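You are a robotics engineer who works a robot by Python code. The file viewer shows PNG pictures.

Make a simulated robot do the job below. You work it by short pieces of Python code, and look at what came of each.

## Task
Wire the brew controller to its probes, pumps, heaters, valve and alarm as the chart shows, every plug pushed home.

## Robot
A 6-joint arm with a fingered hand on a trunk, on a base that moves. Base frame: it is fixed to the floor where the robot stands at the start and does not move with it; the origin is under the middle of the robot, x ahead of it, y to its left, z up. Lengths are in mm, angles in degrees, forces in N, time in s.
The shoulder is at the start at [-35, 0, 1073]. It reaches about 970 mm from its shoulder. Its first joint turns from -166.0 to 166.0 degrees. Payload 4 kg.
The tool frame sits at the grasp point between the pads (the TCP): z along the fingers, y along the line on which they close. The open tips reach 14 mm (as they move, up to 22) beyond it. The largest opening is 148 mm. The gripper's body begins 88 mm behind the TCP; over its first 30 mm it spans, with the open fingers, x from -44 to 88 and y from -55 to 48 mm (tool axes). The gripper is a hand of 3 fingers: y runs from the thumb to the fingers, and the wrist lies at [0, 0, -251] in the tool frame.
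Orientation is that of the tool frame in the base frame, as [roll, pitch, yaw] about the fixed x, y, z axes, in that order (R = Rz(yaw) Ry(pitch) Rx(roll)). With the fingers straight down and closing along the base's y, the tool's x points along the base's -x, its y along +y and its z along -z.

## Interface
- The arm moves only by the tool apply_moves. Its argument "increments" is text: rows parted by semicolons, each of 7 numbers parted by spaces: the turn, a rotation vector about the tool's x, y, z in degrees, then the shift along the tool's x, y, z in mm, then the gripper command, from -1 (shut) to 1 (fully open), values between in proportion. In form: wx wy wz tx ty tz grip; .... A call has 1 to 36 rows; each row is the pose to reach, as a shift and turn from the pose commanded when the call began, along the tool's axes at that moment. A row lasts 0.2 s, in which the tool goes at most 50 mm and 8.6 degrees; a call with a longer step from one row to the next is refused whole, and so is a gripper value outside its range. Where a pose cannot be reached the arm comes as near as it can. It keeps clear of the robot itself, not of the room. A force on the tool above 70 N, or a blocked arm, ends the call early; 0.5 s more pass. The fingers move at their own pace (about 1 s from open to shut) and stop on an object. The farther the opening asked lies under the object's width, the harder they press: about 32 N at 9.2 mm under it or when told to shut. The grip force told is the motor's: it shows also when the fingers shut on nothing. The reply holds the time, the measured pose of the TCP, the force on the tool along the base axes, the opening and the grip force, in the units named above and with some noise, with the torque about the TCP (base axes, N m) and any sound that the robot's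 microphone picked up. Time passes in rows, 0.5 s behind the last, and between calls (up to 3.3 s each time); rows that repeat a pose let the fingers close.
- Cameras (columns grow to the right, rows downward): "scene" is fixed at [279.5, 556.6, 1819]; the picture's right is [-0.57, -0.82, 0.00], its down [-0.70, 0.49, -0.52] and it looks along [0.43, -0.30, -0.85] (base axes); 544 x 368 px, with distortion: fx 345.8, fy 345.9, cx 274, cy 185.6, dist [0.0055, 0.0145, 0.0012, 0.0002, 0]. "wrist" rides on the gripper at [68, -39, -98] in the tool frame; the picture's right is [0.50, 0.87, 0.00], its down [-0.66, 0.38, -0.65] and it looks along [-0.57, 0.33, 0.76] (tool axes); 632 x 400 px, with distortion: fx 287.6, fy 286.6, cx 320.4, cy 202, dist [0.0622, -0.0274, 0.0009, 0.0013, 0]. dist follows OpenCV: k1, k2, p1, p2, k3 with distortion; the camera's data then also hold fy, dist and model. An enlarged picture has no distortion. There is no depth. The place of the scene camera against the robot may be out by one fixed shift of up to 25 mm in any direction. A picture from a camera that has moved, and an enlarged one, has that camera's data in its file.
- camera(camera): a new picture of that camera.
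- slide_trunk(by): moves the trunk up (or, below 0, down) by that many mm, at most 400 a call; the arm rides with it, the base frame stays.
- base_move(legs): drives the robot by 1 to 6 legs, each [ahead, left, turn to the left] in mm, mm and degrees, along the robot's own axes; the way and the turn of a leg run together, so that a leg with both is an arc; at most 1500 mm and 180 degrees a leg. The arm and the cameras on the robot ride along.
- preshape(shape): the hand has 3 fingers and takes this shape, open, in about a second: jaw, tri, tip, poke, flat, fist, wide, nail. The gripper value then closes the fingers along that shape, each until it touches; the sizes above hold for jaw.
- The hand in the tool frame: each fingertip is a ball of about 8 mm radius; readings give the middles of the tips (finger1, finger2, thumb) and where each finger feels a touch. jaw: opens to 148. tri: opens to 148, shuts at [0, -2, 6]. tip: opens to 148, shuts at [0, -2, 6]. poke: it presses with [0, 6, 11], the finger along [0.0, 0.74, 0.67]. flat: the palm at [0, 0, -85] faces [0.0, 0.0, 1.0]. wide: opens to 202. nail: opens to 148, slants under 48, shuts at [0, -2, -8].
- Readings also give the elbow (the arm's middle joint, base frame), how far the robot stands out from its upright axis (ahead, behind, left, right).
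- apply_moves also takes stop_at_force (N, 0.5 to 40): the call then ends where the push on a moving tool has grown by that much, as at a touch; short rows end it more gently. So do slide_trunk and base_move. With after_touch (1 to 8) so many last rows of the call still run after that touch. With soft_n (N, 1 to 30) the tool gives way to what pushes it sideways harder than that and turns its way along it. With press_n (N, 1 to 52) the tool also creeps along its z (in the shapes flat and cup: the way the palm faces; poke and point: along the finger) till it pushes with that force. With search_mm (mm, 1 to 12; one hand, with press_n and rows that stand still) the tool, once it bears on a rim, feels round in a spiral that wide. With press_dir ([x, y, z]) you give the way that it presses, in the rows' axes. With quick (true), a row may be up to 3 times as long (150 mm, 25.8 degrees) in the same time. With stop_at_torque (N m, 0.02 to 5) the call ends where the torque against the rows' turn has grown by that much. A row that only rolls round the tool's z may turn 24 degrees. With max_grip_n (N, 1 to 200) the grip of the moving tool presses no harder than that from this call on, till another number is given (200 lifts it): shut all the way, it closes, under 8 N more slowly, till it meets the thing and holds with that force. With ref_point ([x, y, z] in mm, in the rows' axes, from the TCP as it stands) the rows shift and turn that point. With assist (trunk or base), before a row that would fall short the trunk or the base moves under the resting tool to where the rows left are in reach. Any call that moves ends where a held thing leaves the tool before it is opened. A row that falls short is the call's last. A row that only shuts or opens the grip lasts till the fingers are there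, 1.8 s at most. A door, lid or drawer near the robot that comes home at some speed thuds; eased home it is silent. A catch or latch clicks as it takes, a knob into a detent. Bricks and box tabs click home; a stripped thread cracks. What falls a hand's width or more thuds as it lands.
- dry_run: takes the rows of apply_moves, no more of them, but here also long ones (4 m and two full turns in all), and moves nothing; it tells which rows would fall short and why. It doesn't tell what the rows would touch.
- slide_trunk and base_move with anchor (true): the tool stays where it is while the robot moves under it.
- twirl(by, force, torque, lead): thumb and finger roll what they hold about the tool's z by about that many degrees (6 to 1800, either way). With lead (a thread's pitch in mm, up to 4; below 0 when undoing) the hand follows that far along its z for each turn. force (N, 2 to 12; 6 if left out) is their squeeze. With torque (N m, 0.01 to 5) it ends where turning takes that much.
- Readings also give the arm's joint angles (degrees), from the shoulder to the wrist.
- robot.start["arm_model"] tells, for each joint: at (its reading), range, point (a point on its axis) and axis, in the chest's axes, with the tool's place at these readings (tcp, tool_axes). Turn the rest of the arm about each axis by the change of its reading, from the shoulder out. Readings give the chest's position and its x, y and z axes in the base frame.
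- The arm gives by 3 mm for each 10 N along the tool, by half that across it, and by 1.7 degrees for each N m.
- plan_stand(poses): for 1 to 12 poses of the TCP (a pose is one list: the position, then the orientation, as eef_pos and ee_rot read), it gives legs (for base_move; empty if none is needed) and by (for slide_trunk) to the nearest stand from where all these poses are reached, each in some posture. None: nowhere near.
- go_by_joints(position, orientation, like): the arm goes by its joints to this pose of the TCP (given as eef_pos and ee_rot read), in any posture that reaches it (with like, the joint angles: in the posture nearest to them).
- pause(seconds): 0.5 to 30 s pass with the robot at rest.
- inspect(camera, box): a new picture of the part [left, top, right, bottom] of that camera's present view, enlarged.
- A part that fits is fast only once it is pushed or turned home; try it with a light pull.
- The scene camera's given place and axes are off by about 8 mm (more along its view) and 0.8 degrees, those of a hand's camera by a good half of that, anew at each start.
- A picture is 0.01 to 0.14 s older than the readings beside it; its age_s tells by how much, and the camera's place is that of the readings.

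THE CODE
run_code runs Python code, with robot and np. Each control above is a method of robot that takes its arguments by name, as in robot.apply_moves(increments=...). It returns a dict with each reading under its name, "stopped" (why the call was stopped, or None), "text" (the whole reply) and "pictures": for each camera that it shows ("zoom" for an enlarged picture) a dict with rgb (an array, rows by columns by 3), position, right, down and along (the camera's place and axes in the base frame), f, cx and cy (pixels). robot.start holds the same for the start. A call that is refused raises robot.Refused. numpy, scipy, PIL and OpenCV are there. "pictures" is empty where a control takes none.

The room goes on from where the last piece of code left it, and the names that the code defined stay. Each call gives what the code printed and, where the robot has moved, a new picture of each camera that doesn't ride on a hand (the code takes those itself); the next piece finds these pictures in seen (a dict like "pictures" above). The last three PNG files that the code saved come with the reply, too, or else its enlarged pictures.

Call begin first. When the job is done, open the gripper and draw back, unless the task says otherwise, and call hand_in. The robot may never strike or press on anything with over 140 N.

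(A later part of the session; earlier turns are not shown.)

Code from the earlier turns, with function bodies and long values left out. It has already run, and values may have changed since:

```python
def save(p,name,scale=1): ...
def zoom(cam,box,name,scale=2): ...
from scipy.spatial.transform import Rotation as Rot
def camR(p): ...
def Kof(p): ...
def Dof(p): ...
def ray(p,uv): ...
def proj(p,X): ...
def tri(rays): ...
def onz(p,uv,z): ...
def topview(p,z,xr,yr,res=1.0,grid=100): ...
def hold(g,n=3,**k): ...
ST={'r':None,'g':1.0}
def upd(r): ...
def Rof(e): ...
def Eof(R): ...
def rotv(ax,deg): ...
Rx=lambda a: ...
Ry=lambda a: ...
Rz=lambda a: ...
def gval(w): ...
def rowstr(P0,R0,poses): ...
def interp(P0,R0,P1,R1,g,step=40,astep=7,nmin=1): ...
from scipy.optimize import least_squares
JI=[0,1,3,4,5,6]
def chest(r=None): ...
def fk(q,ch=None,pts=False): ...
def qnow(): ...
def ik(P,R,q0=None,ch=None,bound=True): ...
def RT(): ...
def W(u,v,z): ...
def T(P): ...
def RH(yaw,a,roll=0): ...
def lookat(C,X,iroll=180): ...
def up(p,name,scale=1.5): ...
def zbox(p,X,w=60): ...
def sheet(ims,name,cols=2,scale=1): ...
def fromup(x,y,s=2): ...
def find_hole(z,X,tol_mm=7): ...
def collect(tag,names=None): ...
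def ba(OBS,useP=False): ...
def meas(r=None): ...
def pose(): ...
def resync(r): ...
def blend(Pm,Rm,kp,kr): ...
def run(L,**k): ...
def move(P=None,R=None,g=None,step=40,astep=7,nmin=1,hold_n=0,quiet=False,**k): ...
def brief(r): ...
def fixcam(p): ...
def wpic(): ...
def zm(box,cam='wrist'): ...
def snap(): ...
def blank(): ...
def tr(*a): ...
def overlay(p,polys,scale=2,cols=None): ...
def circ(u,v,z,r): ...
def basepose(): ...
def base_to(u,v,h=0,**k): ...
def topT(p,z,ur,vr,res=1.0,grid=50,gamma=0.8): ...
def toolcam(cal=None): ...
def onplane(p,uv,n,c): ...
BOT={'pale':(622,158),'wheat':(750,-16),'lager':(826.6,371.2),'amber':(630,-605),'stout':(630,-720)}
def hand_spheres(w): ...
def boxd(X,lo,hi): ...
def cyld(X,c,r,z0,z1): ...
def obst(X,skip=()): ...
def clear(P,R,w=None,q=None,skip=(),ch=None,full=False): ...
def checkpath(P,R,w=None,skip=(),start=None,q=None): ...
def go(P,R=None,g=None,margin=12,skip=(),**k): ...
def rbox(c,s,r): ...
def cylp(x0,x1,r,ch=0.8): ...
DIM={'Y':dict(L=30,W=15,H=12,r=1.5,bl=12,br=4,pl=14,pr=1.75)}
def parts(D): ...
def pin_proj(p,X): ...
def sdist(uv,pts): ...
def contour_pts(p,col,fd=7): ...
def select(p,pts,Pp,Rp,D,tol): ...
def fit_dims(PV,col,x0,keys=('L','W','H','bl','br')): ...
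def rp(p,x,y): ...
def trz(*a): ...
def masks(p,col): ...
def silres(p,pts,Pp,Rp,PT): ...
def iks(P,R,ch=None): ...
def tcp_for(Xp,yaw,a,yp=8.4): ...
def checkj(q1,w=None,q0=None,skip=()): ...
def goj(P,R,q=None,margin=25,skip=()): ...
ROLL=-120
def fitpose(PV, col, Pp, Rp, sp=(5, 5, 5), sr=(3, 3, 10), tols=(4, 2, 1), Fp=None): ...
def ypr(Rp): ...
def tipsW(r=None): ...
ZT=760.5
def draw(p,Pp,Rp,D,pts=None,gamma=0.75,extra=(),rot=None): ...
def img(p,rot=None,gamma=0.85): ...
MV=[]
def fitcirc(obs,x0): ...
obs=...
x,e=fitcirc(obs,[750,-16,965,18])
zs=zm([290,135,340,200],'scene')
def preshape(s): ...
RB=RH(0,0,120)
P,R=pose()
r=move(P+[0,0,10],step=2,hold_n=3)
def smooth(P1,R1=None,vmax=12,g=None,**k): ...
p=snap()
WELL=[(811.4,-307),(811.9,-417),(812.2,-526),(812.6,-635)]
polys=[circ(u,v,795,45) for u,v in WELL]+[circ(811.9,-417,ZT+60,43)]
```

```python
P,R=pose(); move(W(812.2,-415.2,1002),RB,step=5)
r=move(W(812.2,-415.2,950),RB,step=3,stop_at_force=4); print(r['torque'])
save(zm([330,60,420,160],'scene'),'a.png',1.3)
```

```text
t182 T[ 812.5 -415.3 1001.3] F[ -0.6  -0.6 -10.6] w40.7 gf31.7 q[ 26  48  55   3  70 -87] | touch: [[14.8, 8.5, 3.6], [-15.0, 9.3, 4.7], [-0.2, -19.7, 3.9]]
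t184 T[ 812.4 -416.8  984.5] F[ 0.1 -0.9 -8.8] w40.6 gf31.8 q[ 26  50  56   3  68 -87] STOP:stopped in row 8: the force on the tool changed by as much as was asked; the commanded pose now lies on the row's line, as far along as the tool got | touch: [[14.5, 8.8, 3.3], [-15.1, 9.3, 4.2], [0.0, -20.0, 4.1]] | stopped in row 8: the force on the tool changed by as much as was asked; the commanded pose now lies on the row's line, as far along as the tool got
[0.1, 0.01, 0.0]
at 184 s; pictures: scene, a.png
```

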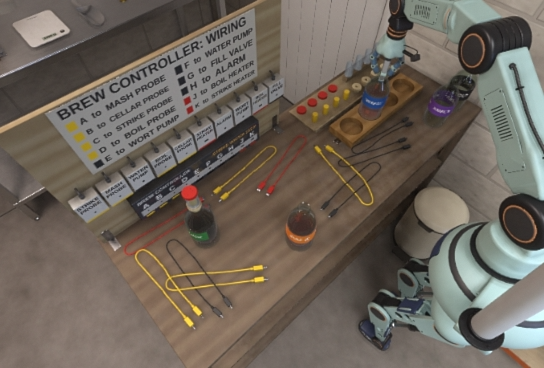

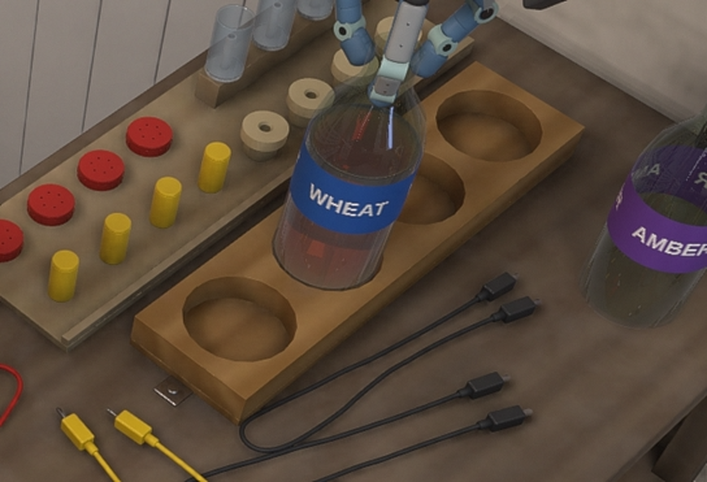

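```python
def brief(r):
    s='t%.0f T%s F%s w%.1f gf%.1f q%s'%(r['t'],T(r['eef_pos']).round(1),T(r.get('mean force',r['ft_force'])).round(1),r['grip_width'],r['grip_force'],np.array(r['joint angles'])[JI].round().astype(int))
    known=('t:','eef_pos','ee_rot','ft_force','mean force','torque','grip_','shape','fingertips','joint angles','elbow','joints allow','trunk travel','robot x','stands out','chest ')
    ex=[l.replace('the force on the tool changed by as much as was asked; the commanded pose now lies on the row\'s line, as far along as the tool got','force') for l in r['text'].split('\n') if not l.startswith(known)]
    return s+(' | '+' | '.join(ex) if ex else '')
P,R=pose(); move(P+W(0,-2,1.5),RB,hold_n=1)
P,R=pose(); r=move([P[0],P[1],950],RB,step=3,stop_at_force=5); print(r['torque'])
save(zm([330,60,420,160],'scene'),'a.png',1.3)
```

```text
t185 T[ 812.5 -418.2  985.5] F[ 1.2 -0.  -9.9] w40.6 gf32.2 q[ 27  50  56   3  69 -88] | touch: [[14.6, 9.5, 3.0], [-14.7, 9.5, 3.4], [0.0, -19.9, 3.9]]
t186 T[ 812.1 -417.   984.5] F[-1.  -0.6 -8. ] w40.8 gf31.6 q[ 27  50  56   3  69 -88] | touch: [[15.1, 9.2, 2.8], [-15.2, 8.9, 2.8], [1.0, -20.3, 3.5]] | stopped in row 3: force
[0.04, -0.04, -0.01]
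at 186 s; pictures: scene, a.png
```

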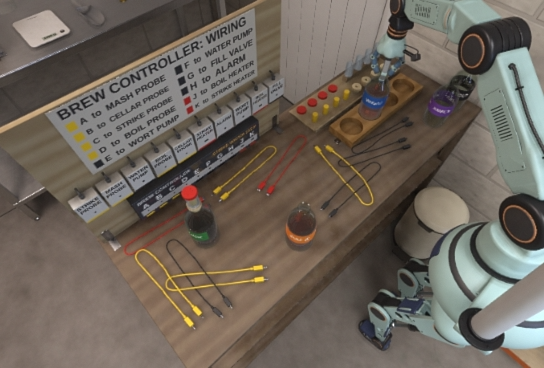

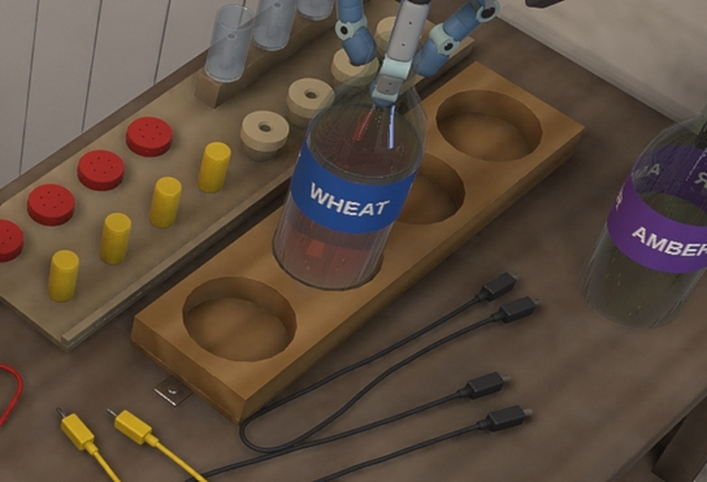

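```python
z1=zm([360,98,390,122],'scene')
P,R=pose(); move(P+W(-2.5,0,2.5),RB,hold_n=2)
P,R=pose(); r=move([P[0],P[1],950],RB,step=3,stop_at_force=5); print(r['torque'])
sheet([img(z1,False),img(zm([360,98,390,122],'scene'),False)],'a.png')
```

```text
t187 T[ 809.8 -417.2  987.5] F[ 0.4  0.3 -9.8] w40.8 gf31.9 q[ 27  49  57   3  68 -88] | touch: [[15.0, 8.6, 2.8], [-15.0, 9.9, 4.0], [0.2, -20.0, 3.9]]
t188 T[ 810.8 -416.5  984.2] F[-0.2 -1.3 -8.3] w40.8 gf31.9 q[ 27  49  57   3  68 -88] | touch: [[15.2, 8.7, 3.0], [-15.5, 9.8, 3.3], [0.1, -20.2, 4.3]] | stopped in row 3: force
[0.02, -0.03, -0.01]
at 188 s; pictures: scene, a.png
```

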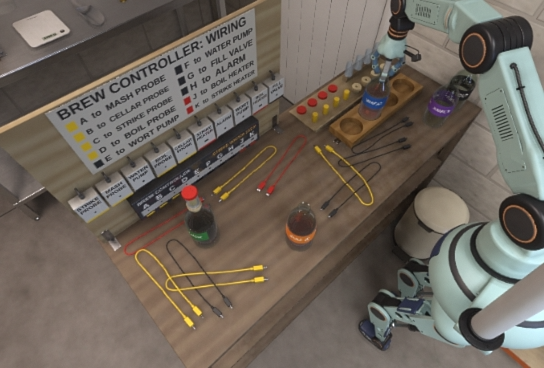

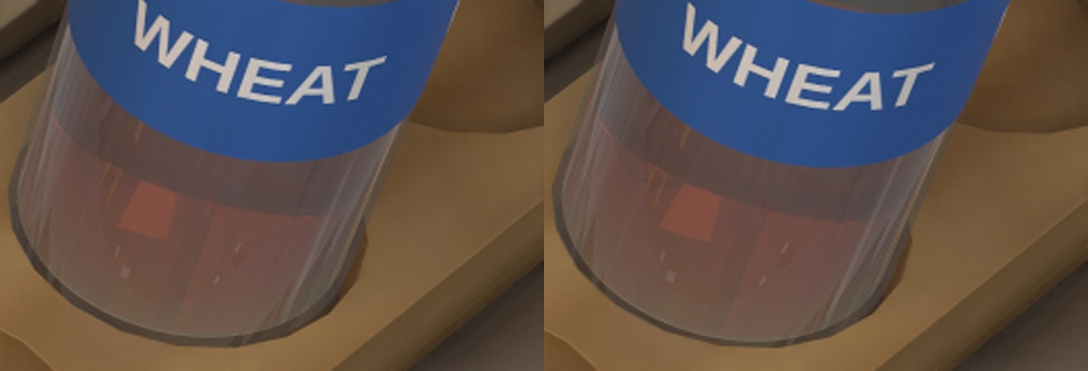

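```python
for i in range(3):
    P,R=pose(); r=move(P+[0,0,-0.9],RB,hold_n=4); print(r['torque'])
sheet([img(zm([360,98,390,122],'scene'),False)],'a.png')
```

```text
t189 T[ 808.6 -417.4  983.9] F[-0.6 -1.4 -6.5] w40.8 gf31.7 q[ 27  49  57   3  68 -87] | touch: [[14.3, 9.5, 3.2], [-15.7, 8.3, 2.7], [0.7, -21.2, 4.3]]
[0.0, -0.05, 0.03]
t190 T[ 808.4 -417.4  984.1] F[-1.1 -1.9 -5.4] w40.8 gf31.9 q[ 26  49  57   3  68 -87] | touch: [[15.4, 9.5, 3.1], [-14.6, 8.9, 2.9], [0.1, -21.1, 4.1]]
[0.0, -0.01, -0.01]
t191 T[ 809.1 -417.3  984.1] F[-1.4 -2.  -4. ] w40.8 gf32.7 q[ 26  50  56   3  69 -87] | touch: [[15.6, 9.3, 2.8], [-15.4, 8.7, 3.2], [-0.1, -21.0, 3.9]]
[-0.02, -0.03, 0.0]
at 191 s; pictures: scene, a.png
```

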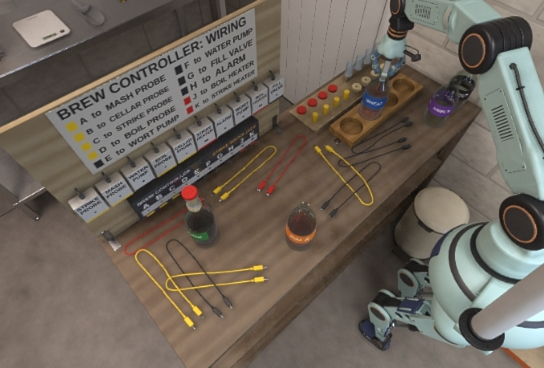

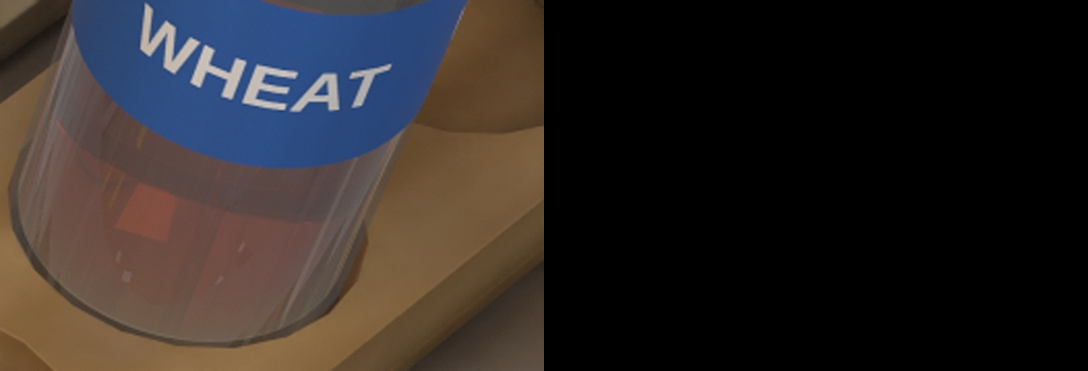

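```python
P,R=pose(); move(P+W(0,0,6),RB,hold_n=1)
r=move(W(808.3,-419.8,988),RB,hold_n=4)
P,R=pose(); r=move([P[0],P[1],950],RB,step=3,stop_at_force=5); print(r['torque'])
sheet([img(zm([360,98,390,122],'scene'),False)],'a.png',cols=1)
```

```text
t192 T[ 811.4 -417.4  989.2] F[ -0.2   0.9 -10. ] w40.8 gf31.8 q[ 26  49  56   3  69 -87] | touch: [[15.0, 9.3, 4.2], [-14.8, 9.2, 3.4], [-0.6, -19.8, 4.2]]
t193 T[ 807.5 -420.   990.7] F[ 0.4  0.3 -9.9] w40.8 gf31.4 q[ 27  49  56   3  69 -87] | touch: [[14.7, 8.5, 3.4], [-14.6, 8.5, 2.4], [-0.4, -19.4, 4.3]]
t194 T[ 807.9 -422.5  984.8] F[-1.  -1.4 -7.5] w40.7 gf31.9 q[ 27  49  57   3  68 -88] | touch: [[14.6, 8.9, 3.4], [-15.0, 8.0, 3.1], [0.5, -20.9, 4.1]] | stopped in row 4: force
[0.03, -0.01, 0.05]
at 194 s; pictures: scene, a.png
```

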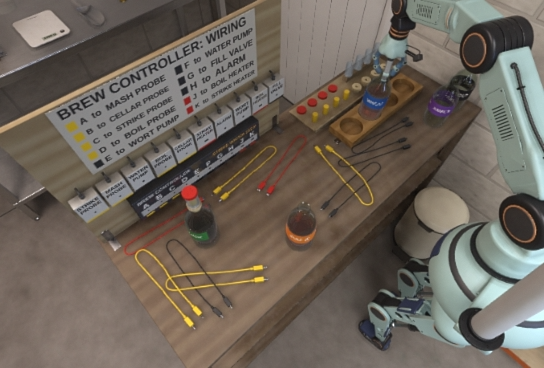

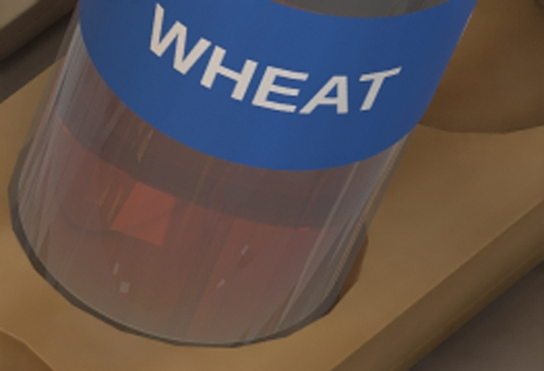

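```python
p=snap(); z=zm([236,0,396,100]); 
polys=[circ(811.9,-417,795,45)]
q=dict(z,rgb=255*(z['rgb']/255.)**0.6)
sheet([overlay(q,polys,2)],'a.png',cols=1)
```

```text
at 195 s; pictures: scene, a.png
```

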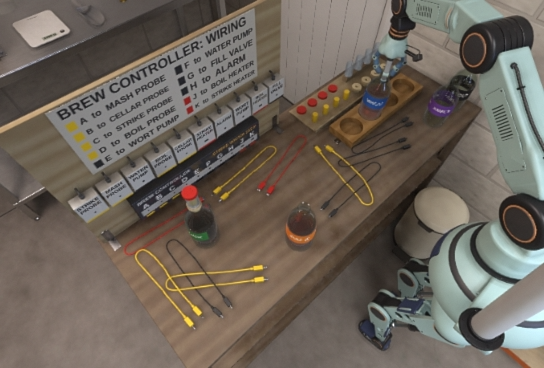

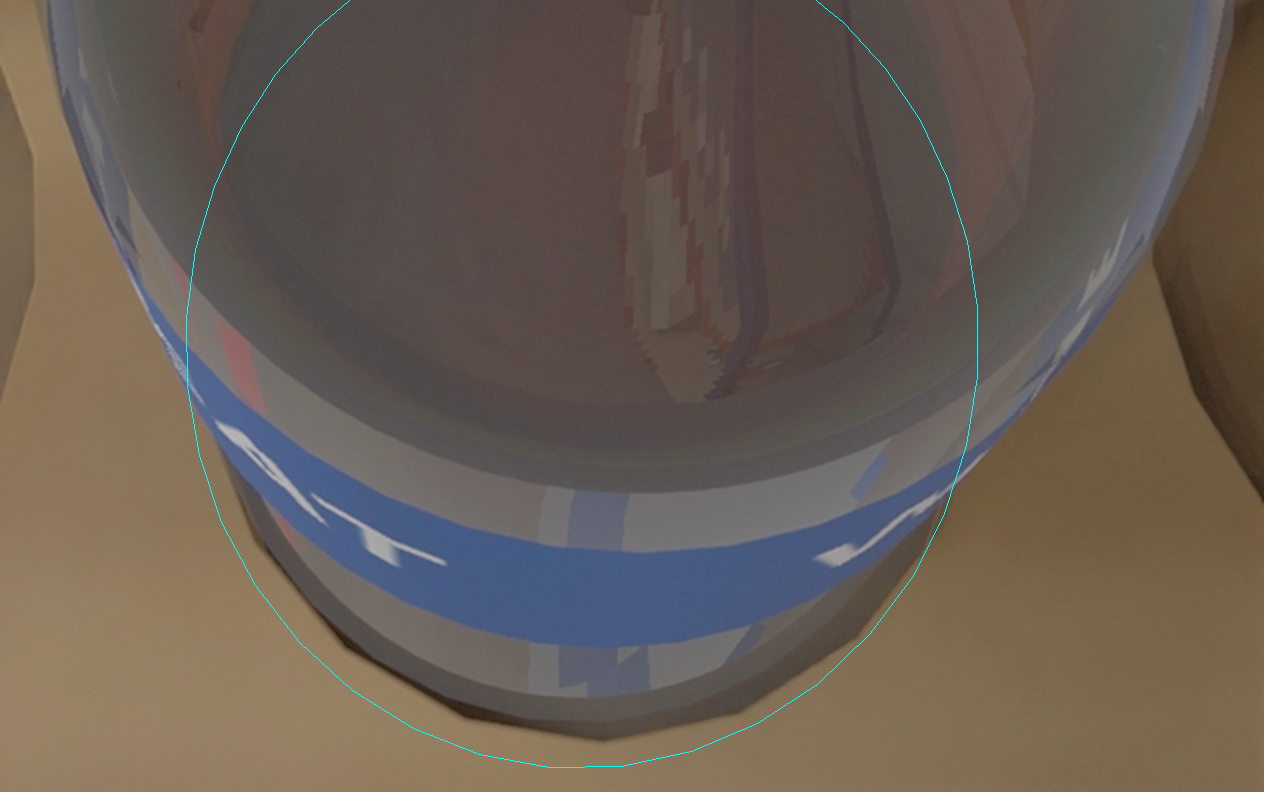

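```python
P,R=pose(); move(P+W(0,0,6),RB,hold_n=1)
P,R=pose(); r=move(P+W(0,-2.5,-2),RB,hold_n=4)
p=snap(); z=zm([236,0,396,100]); a=img(z,True,0.6); b=img(zm([360,98,390,122],'scene'),False)
P,R=pose(); r=move([P[0],P[1],950],RB,step=3,stop_at_force=4); print(r['torque'])
sheet([a,b,img(zm([236,0,396,100]),True,0.6),img(zm([360,98,390,122],'scene'),False)],'a.png')
```

```text
t196 T[ 806.7 -419.4  990.3] F[  0.8   0.4 -10. ] w40.7 gf32.3 q[ 27  48  58   3  68 -88] | touch: [[15.6, 9.7, 4.0], [-15.0, 9.2, 3.0], [-0.2, -20.8, 4.6]]
t196 T[ 806.2 -422.1  988.2] F[ 0.4  0.7 -9.2] w40.7 gf32.1 q[ 27  49  57   3  68 -88] | touch: [[14.7, 9.1, 3.8], [-15.1, 8.5, 3.4], [-0.3, -21.2, 4.2]]
t198 T[ 805.7 -422.8  985.3] F[-0.6 -0.9 -8.4] w40.7 gf31.9 q[ 27  49  58   3  68 -88] | touch: [[14.9, 8.7, 3.7], [-14.9, 9.3, 2.5], [0.9, -21.2, 4.3]] | stopped in row 3: force
[0.05, -0.04, 0.01]
at 198 s; pictures: scene, a.png
```

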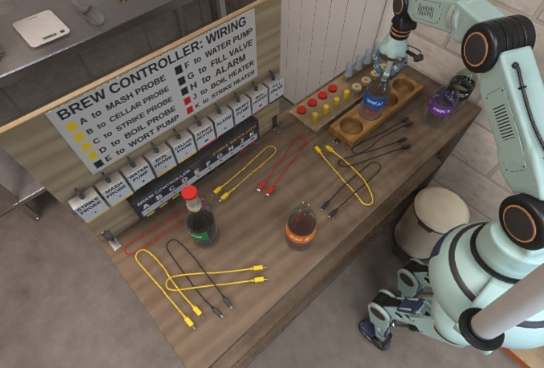

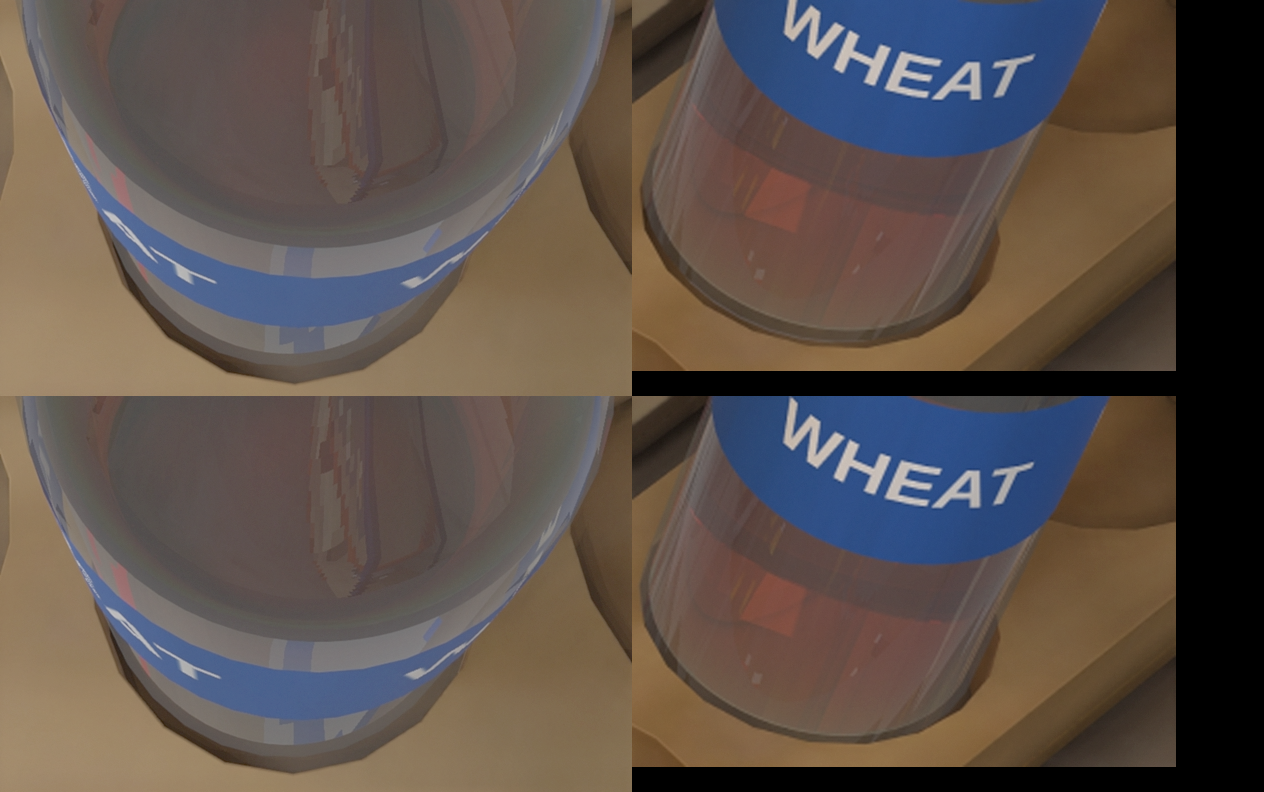

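```python
P,R=pose(); move(P+W(0,0,3),RB,hold_n=1)
P,R=pose(); r=move(P+W(-2.2,0,0),RB,hold_n=4); print(r['ee_rot'],r['fingertips'],r['torque'])
p=snap(); z=zm([236,0,396,100]); a=img(z,True,0.6); b=img(zm([360,98,390,122],'scene'),False)
sheet([a,b],'a.png')
save(zm([345,60,405,130],'scene'),'b.png',1.3)
```

```text
t199 T[ 806.7 -422.6  985.9] F[ 0.5 -0.7 -9.5] w40.7 gf32.5 q[ 27  50  56   3  69 -88] | touch: [[15.3, 9.5, 3.8], [-15.0, 8.6, 3.6], [0.1, -20.1, 4.3]]
t201 T[ 805.9 -422.8  985.7] F[ 0.5  0.4 -9.9] w40.7 gf32.1 q[ 27  49  57   3  69 -88] | touch: [[14.9, 9.5, 3.8], [-15.0, 9.5, 3.6], [-0.5, -20.7, 3.8]]
[-179.9, -0.3, 156.7] [[19.3, 10.4, 4.0], [-19.8, 10.9, 2.8], [-0.2, -25.0, 4.2]] [0.07, -0.06, 0.04]
at 201 s; pictures: scene, a.png, b.png
```

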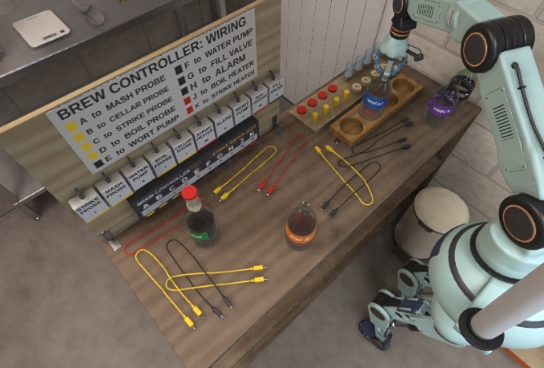

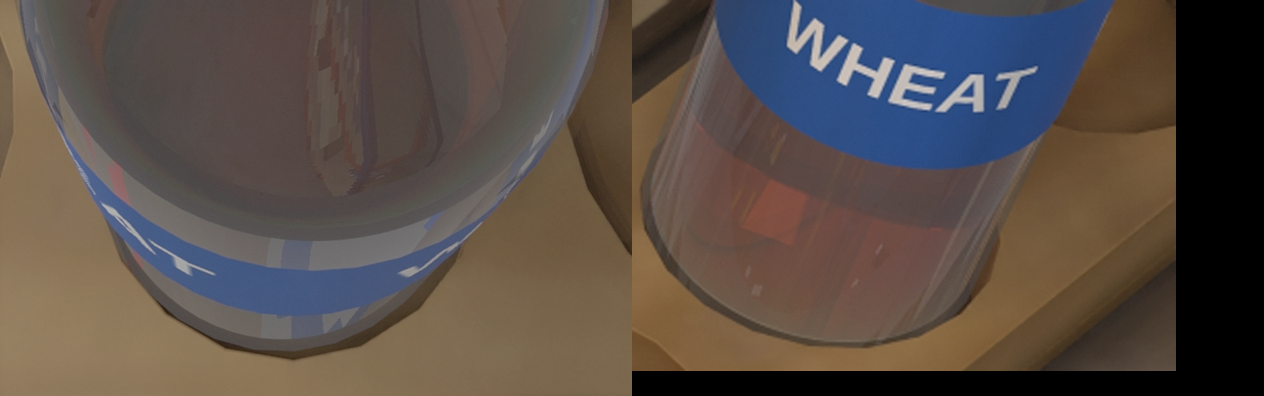

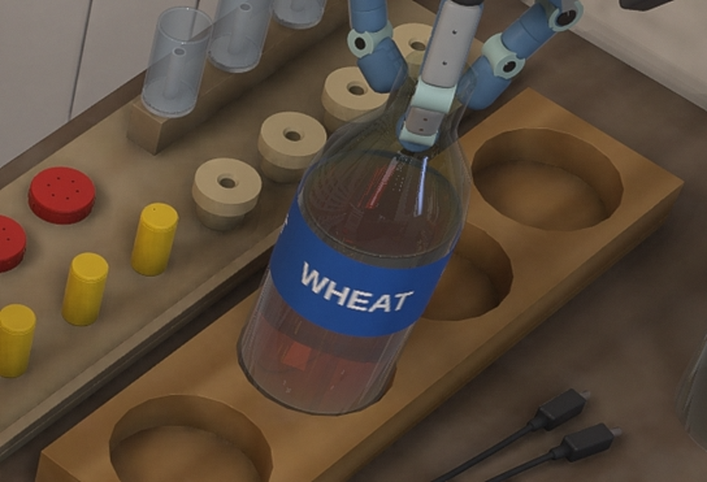

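```python
P,R=pose(); r=move([P[0],P[1],950],R,step=3,stop_at_force=4); print(r['torque'],r['ee_rot'])
sheet([img(zm([236,0,396,100]),True,0.6),img(zm([360,98,390,122],'scene'),False)],'a.png')
```

```text
t202 T[ 806.5 -424.4  984.6] F[-0.5 -0.5 -8.3] w40.7 gf31.8 q[ 27  50  56   3  69 -88] | touch: [[15.5, 8.8, 3.5], [-15.6, 8.0, 3.2], [0.5, -21.0, 3.3]] | stopped in row 3: force
[0.01, -0.07, 0.03] [-179.9, -0.3, 156.8]
at 202 s; pictures: scene, a.png
```

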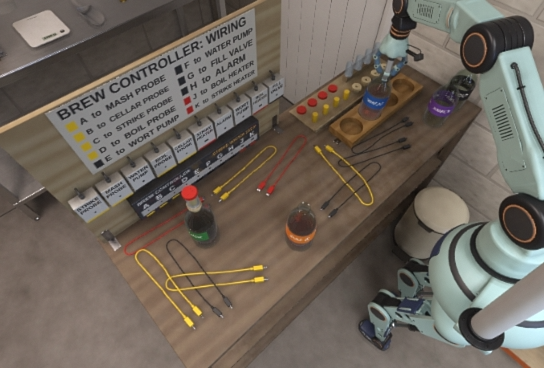

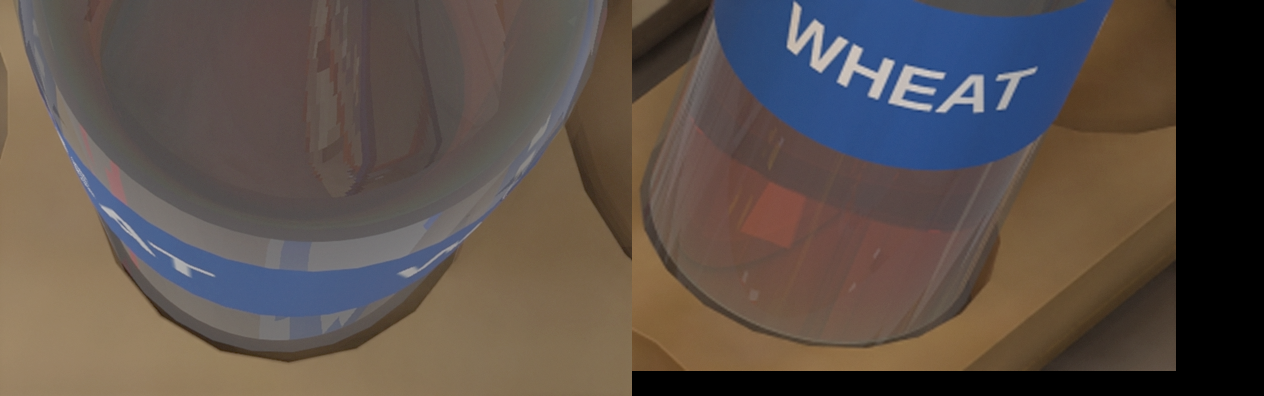

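```python
P,R=pose(); smooth(P+[0,0,32],RB,vmax=8)
# the base hangs about (8,7) mm off the neck, aim so that the base lands at home
smooth(W(745.2-7,-14.8-6,1017),RB,vmax=19)
smooth(W(745.2-7,-14.8-6,968),RB,vmax=8)
r=move(W(745.2-7,-14.8-6,950),RB,step=2,stop_at_force=4); print(r['torque'])
save(zm([285,125,345,205],'scene'),'a.png')
```

```text
t204 T[ 805.  -422.6 1017.1] F[ -0.3   0.6 -10.5] w40.6 gf32.5 q[ 28  47  56   3  71 -89] | touch: [[15.3, 8.9, 3.3], [-15.3, 8.8, 4.5], [-0.2, -19.3, 4.2]]
t211 T[ 734.9  -20.8 1016.6] F[ -0.7   0.9 -10.5] w40.7 gf32.9 q[-12  26  94  -2  53 -48] | touch: [[15.7, 9.3, 3.5], [-14.9, 9.0, 3.1], [-0.8, -20.6, 3.1]]
t214 T[735.1 -19.7 966.5] F[-0.3 -0.5 -9.6] w40.7 gf32.1 q[-12  30  96  -2  47 -47] | touch: [[14.9, 9.2, 3.2], [-14.3, 9.0, 4.6], [-0.6, -20.2, 3.6]]
t215 T[736.7 -19.3 961.7] F[-0.  -1.  -7.8] w40.8 gf32.3 q[-12  30  97  -2  46 -47] | touch: [[15.1, 9.6, 2.6], [-15.1, 9.6, 4.4], [-0.1, -19.4, 3.8]] | stopped in row 6: force
[-0.02, 0.0, 0.0]
at 215 s; pictures: scene, a.png
```

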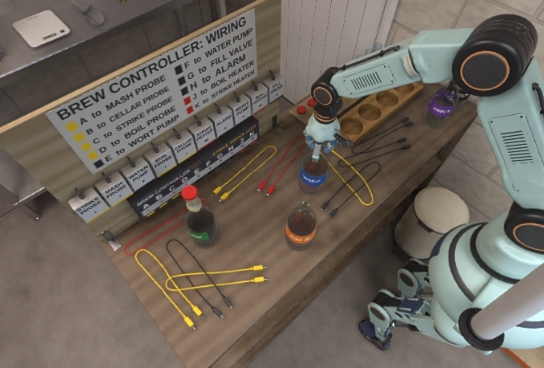

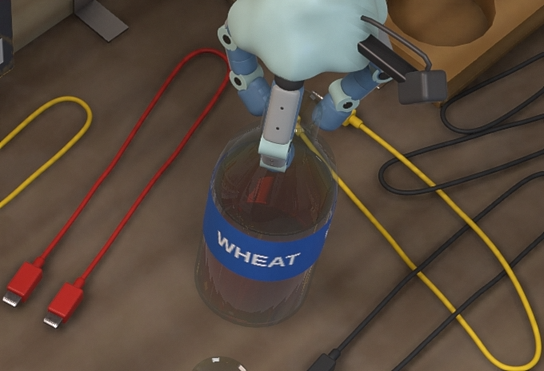

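```python
P,R=pose()
for i in range(6):
    f=T(ST['r'].get('mean force',ST['r']['ft_force']))
    dz=-0.9 if f[2]<-3 else 0
    P=P+W(1.3,1.1,dz); r=move(P,R,hold_n=2); print(r['torque'])
save(zm([285,125,345,205],'scene'),'a.png')
```

```text
t216 T[737.4 -17.8 960.7] F[-0.3  0.3 -7.2] w40.5 gf32.3 q[-12  31  96  -2  47 -47] | touch: [[14.3, 9.5, 2.9], [-15.7, 8.7, 3.7], [0.2, -19.9, 3.5]]
[-0.09, 0.08, -0.02]
t217 T[738.6 -17.7 961.2] F[ 0.   0.6 -6.4] w40.5 gf32.0 q[-12  31  96  -2  47 -47] | touch: [[14.7, 9.4, 3.3], [-14.6, 9.5, 3.7], [0.0, -19.8, 3.8]]
[-0.06, 0.07, 0.01]
t217 T[738.  -15.4 959.6] F[-0.4  0.5 -4.7] w40.5 gf31.7 q[-12  31  95  -2  47 -47] | touch: [[15.2, 8.3, 2.8], [-14.8, 8.6, 3.7], [0.2, -19.4, 3.9]]
[-0.11, 0.11, -0.02]
t218 T[739.8 -15.9 959.9] F[-0.8  0.4 -3.6] w40.5 gf31.9 q[-12  32  95  -2  47 -47] | touch: [[14.5, 9.3, 2.7], [-15.7, 8.6, 4.2], [-0.8, -20.6, 3.0]]
[-0.11, 0.13, -0.05]
t219 T[740.9 -15.1 959.4] F[-2.1  0.6 -1. ] w40.8 gf32.3 q[-12  32  95  -2  47 -47] | touch: [[15.1, 9.3, 3.1], [-15.4, 9.5, 3.4], [-0.5, -19.4, 3.4]]
[-0.16, 0.16, -0.02]
t220 T[742.6 -13.7 959.2] F[-2.5 -0.5 -1.2] w40.8 gf32.1 q[-12  32  94  -2  48 -47] | touch: [[15.1, 9.7, 2.4], [-15.1, 9.1, 2.7], [0.0, -19.8, 2.6]]
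[-0.15, 0.16, 0.0]
at 220 s; pictures: scene, a.png
```

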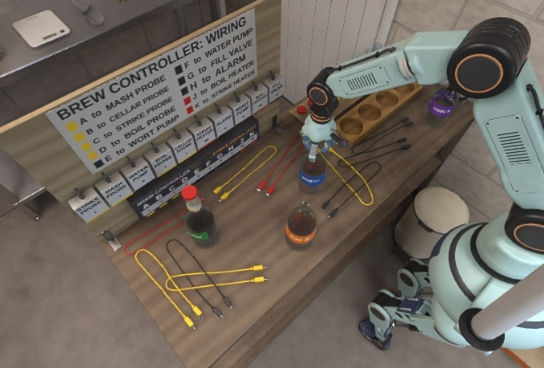

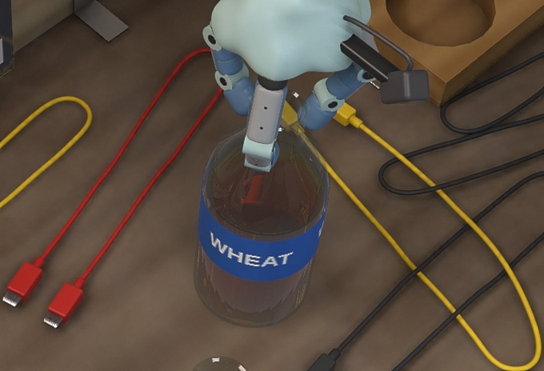

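```python
P,R=pose(); move(P+W(-1.2,0,0),R,hold_n=2)
P,R=pose(); r=run([(P,R,gval(w)) for w in (30,33,36,38,40,42,45,50,58,70,80,80)]); print(brief(r))
move(P+[0,0,55],R,step=15)
p=snap(); z=zm(zbox(p,W(745,-15,955),200))
polys=[circ(745.2,-14.8,969,18.7),circ(745.2,-14.8,890,43)]
sheet([overlay(dict(z,rgb=255*(z['rgb']/255.)**0.7),polys,1),img(zm([290,135,340,200],'scene'),False)],'a.png')
```

```text
t220 T[741.8 -14.  959.9] F[-2.3 -0.8 -2.9] w40.6 gf31.9 q[-12  32  95  -2  48 -47] | touch: [[15.4, 9.2, 2.6], [-15.6, 8.8, 2.7], [-0.7, -19.6, 3.2]]
t225 T[742.  -13.9 959.5] F[-0.2  0.3 -1.8] w79.3 gf0.1 q[-12  32  95  -2  47 -47]
t226 T[ 743.4  -13.3 1010.6] F[-0.4  0.8  0.7] w79.3 gf0.1 q[-12  27  93  -2  53 -47]
at 226 s; pictures: scene, a.png
```

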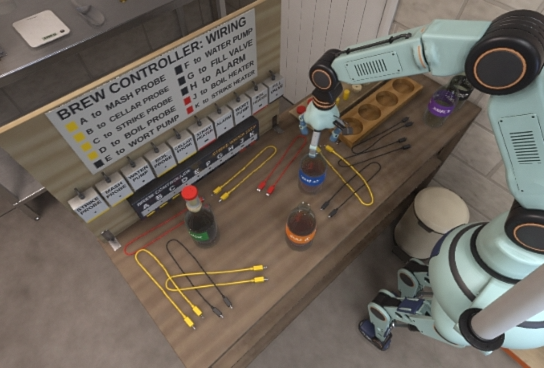

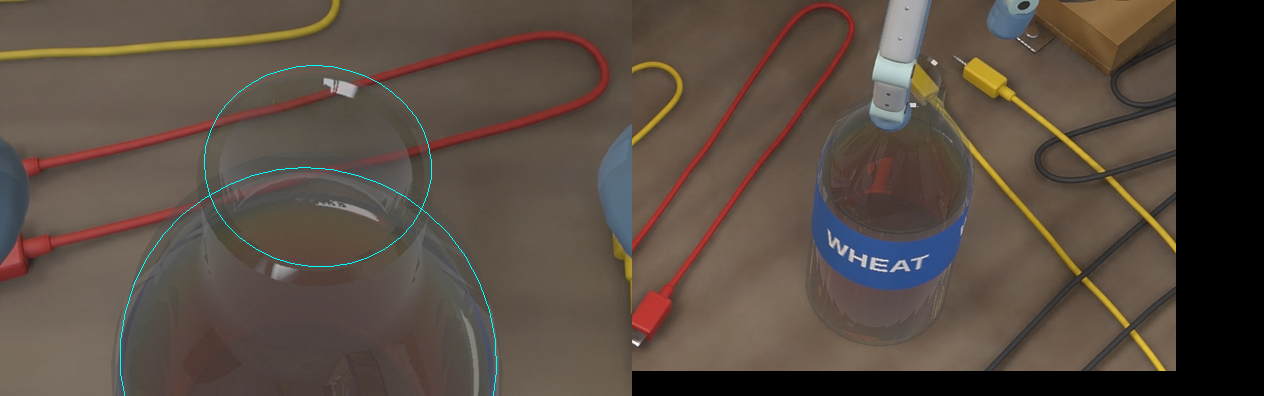

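```python
BOT['wheat']=(743,-14.5)
P,R=pose(); go(P+[0,0,70],R); preshape('jaw'); move(g=gval(90),hold_n=2)
go(W(660,-300,1090),RH(0,0,120))
r=resync(robot.slide_trunk(by=-70))
X=W(632,-414,767); KV=[]
for d in [(-40,130,200),(-130,20,200),(-110,110,170)]:
    P,R=lookat(W(*(T(X)+d)),X,180); print(checkpath(P,R))
    go(P,R); p=snap(); KV.append(zm(zbox(p,X,130)))
sheet([img(p) for p in KV],'a.png',cols=2)
```

```text
t227 T[ 743.2  -13.3 1080.2] F[-0.2  0.3 -0.3] w79.1 gf0.1 q[-12  23  88  -2  63 -47]
t230 T[ 743.2  -13.4 1079.8] F[ 0.1 -0.2 -0. ] w90.1 gf0.1 q[-12  23  88  -2  63 -47]
t232 T[ 659.6 -300.7 1090.5] F[-0.2 -0.4 -0.6] w90.1 gf0.1 q[ 23  14 101   3  59 -84]
((79.6, 'table'), 0.0, 5, array([ 31.,  27., 106.,  13.,  45., -28.]))
t236 T[ 607.5 -347.8  860.7] F[ 0.3 -0.3 -0.5] w90.1 gf0.0 q[ 32  26 107  13  45 -28]
((77.8, 'table'), 0.0, 6, array([ 36.,  27., 106.,   3.,  45., -90.]))
t239 T[ 565.2 -403.9  860.7] F[-0.1  0.7  0.3] w90.1 gf0.0 q[ 36  27 106   3  45 -90]
((65.5, 'table'), 0.0, 5, array([ 32.,  24., 117.,  10.,  30., -55.]))
t241 T[ 578.3 -361.3  841.2] F[ 0.3 -0.4  0.1] w90.1 gf0.0 q[ 32  24 116  10  31 -55]
at 241 s; pictures: scene, a.png
```

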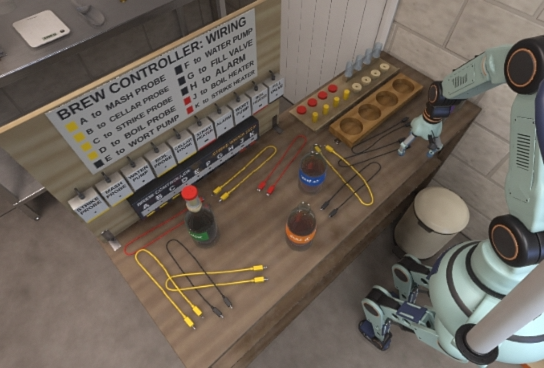

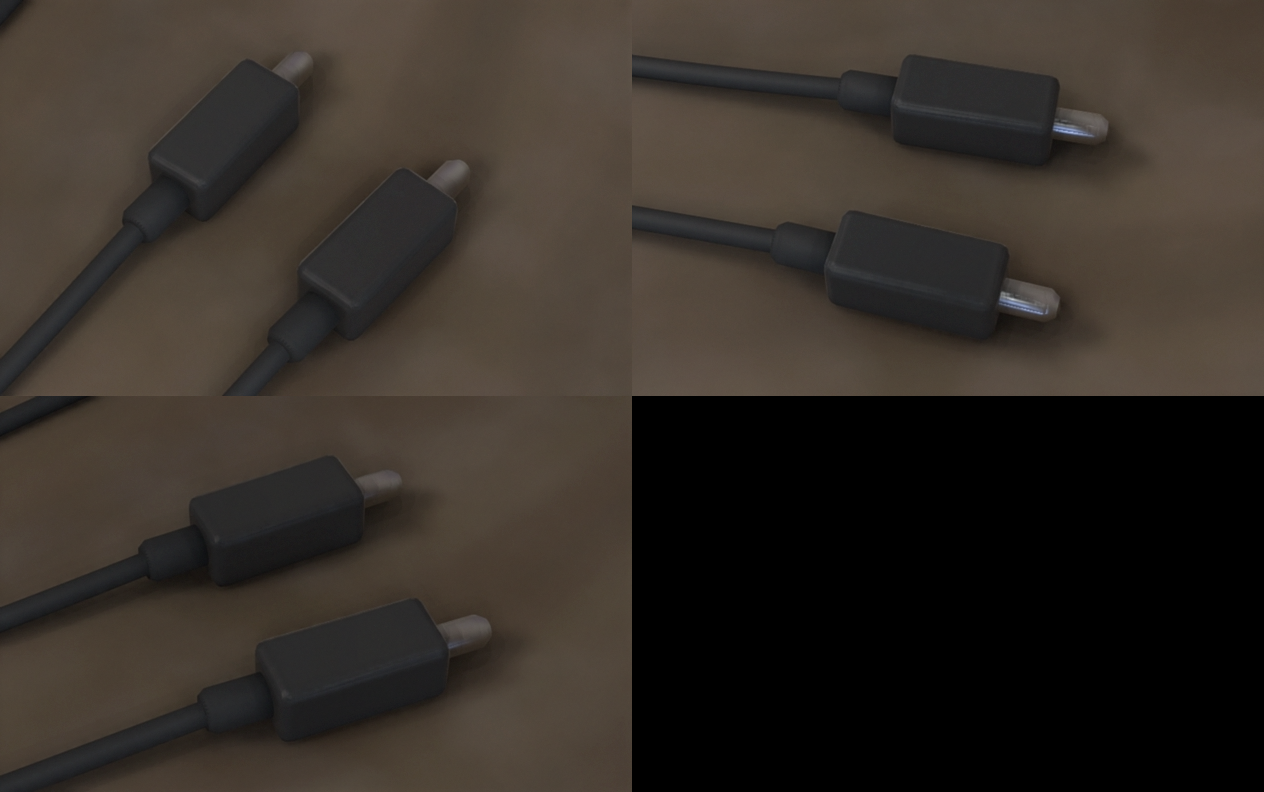

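```python
tip=trz((KV[0],(465,165)),(KV[1],(1058-632,306)),(KV[2],(489,628-396))); bt=trz((KV[0],(279,350)),(KV[1],(773-632,241)),(KV[2],(203,712-396))); print(tip,bt,np.linalg.norm(tip[0]-bt[0]))
for p in KV[:1]:
    a=p['rgb'][::-1,::-1].astype(float); print(a[240:250,370:380].mean((0,1)),a[310:316,350:356].mean((0,1)),a[300:310,400:410].mean((0,1)),a[100:110,500:510].mean((0,1)))
DIM['K']=dict(L=27.5,W=14,H=12,r=1.5,bl=10,br=3.8,pl=10,pr=2.75)
d=tip[0]-bt[0]; yaw=np.degrees(np.arctan2(d[1],d[0])); c=(tip[0]+bt[0])/2
D,ims,x=fit_dims(KV,'K',np.r_[c,yaw]); sheet(ims,'a.png')
```

```text
(array([ 608.88, -428.46,  765.8 ]), [0.42, 0.45, 0.79]) (array([ 628.74, -385.17,  765.5 ]), [0.58, 0.47, 0.74]) 47.6242521368506
[34.99 34.58 33.78] [28.42 28.03 28.56] [40.33 32.73 25.93] [69.9  58.72 47.36]
[ 618.96 -407.41  765.03 -114.34] {'L': np.float64(27.24), 'W': np.float64(12.18), 'H': np.float64(11.87), 'r': 1.5, 'bl': np.float64(10.03), 'br': np.float64(3.51), 'pl': 10, 'pr': 2.75} [ 0.14  0.23  0.51 -0.03 -0.71 -0.3 ] 0.052990204308144384
at 241 s; pictures: a.png
```

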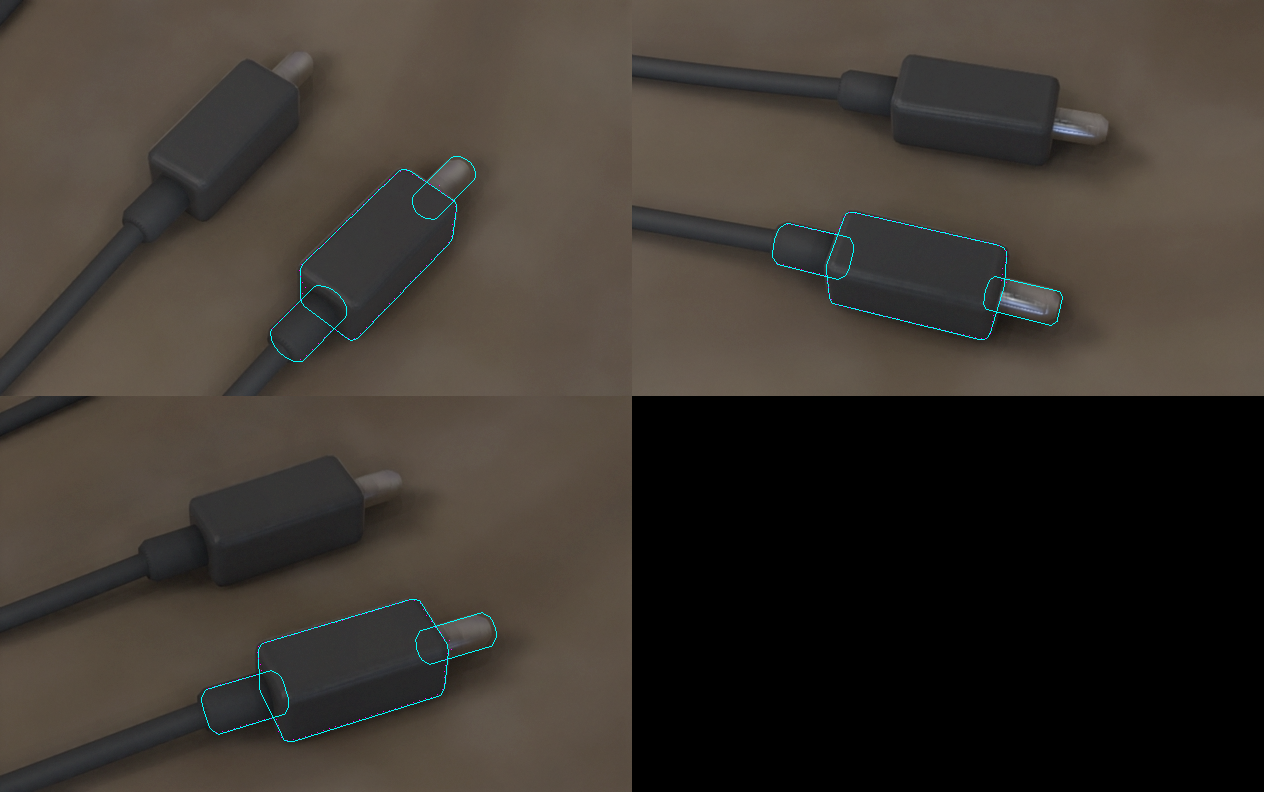

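```python
DIM['K']=dict(L=27.2,W=12.2,H=12.0,r=1.5,bl=10,br=3.5,pl=9.5,pr=2.7)
DIM['Y'].update(L=27.4,W=12.7,H=12.2,bl=9.7,br=3.75,pl=13.8)
ZT=760.0; A=60
def plugpose(u,v,yaw,col): return W(u,v,ZT+DIM[col]['H']/2-0.3),RT()@Rz(yaw)
def yp_of(col): return (DIM[col]['W']/2+8)*np.tan(np.radians(30))
def grasp_tcp(Pp,yaw,col,dz=0,back=0,a=None):
    a=A if a is None else a
    Xp=Pp+RT()@Rz(yaw)@np.array([-(DIM[col]['L']/2-GB[0])-back,0,0]); Xp[2]=ZT+9+dz
    return tcp_for(Xp,yaw,a,yp_of(col))
GB=[8.0]
def report(Pp,yaw,col,roll=None,a=None):
    roll=ROLL if roll is None else roll; a=A if a is None else a
    for dz,bk in((150,20),(0,0)):
        P=grasp_tcp(Pp,yaw,col,dz,bk,a); R=RH(yaw,a,roll)
        for q in iks(P,R): print(dz,q.round(),clear(P,R,32,q,skip=('table',),full=True))
PLG=plugpose(619,-407.4,-114.3,'K'); report(PLG[0],-114.3,'K'); print(qnow())
blank()
```

```text
150 [  7.  35.  99. 123. -75.  24.] {}
150 [   7.   35.   99.  -57.   75. -156.] {}
0 [  8.  53.  94. 117. -67.  35.] {'rack': 48}
0 [   8.   53.   94.  -63.   67. -145.] {'rack': 48}
[ 32.1  23.7 116.4   9.5  30.7 -54.8]
at 241 s; pictures: none, as the robot has not moved
```

```python
def rise(z):
    P,R=pose()
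    if P[2]<z-1: go([P[0],P[1],z],R,skip=('table',),quiet=True)
def prepick(col,u,v,yaw,q=None,dz=130,roll=None,a=None,j=True,w=34):
    roll=ROLL if roll is None else roll; a=A if a is None else a
    Pp,Rp=plugpose(u,v,yaw,col); R=RH(yaw,a,roll)
    if abs(ST['g']-gval(w))>0.01: move(g=gval(w),hold_n=1,quiet=True)
    P=grasp_tcp(Pp,yaw,col,dz,15,a)
    if j: goj(P,R,q)
    else: go(P,R,quiet=True)
    go(grasp_tcp(Pp,yaw,col,20,10,a),R,skip=('table',),margin=5,step=25)
    return look_table(col,Pp,Rp)
def look_table(col,Pp,Rp,sp=(5,5,0.7),sr=(1.5,2,8),tols=(5,3,1.5,1)):
    p=snap(); z=zm(zbox(p,Pp,170))
    a,b,S,info=fitpose([z],col,Pp,Rp,sp=sp,sr=sr,tols=tols); print('plug',T(a),ypr(b),info)
    sheet([img(p,False),draw(z,a,b,DIM[col],S[0],rot=False)],'a.png')
    return a,b
rise(930)
PLG=prepick('K',619,-407.4,-114.3)
```

```text
goj [   7.   37.   99.  -58.   74. -155.] (96.7, 'wheat') t246 T[ 626.2 -387.3  908.2] F[ 0.7  0.5 -0.6] w32.5 gf0.0 q[   7   37   99  -58   74 -155]
t248 T[ 627.4 -392.1  799.8] F[ 0.7 -0.4  0.2] w32.5 gf0.1 q[   7   51   95  -61   69 -146]
plug [ 616.02 -407.7   765.23] [-115.8    2.5    1.4] {'n': 180, 'med': 0.12, 'dx': array([ 1.5, -2.6, -0.5,  1.4,  2.5, -1.6]), 'sd': array([0.4, 0.4, 0.6, 1.3, 1.1, 0.7])}
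at 248 s; pictures: scene, a.png
```

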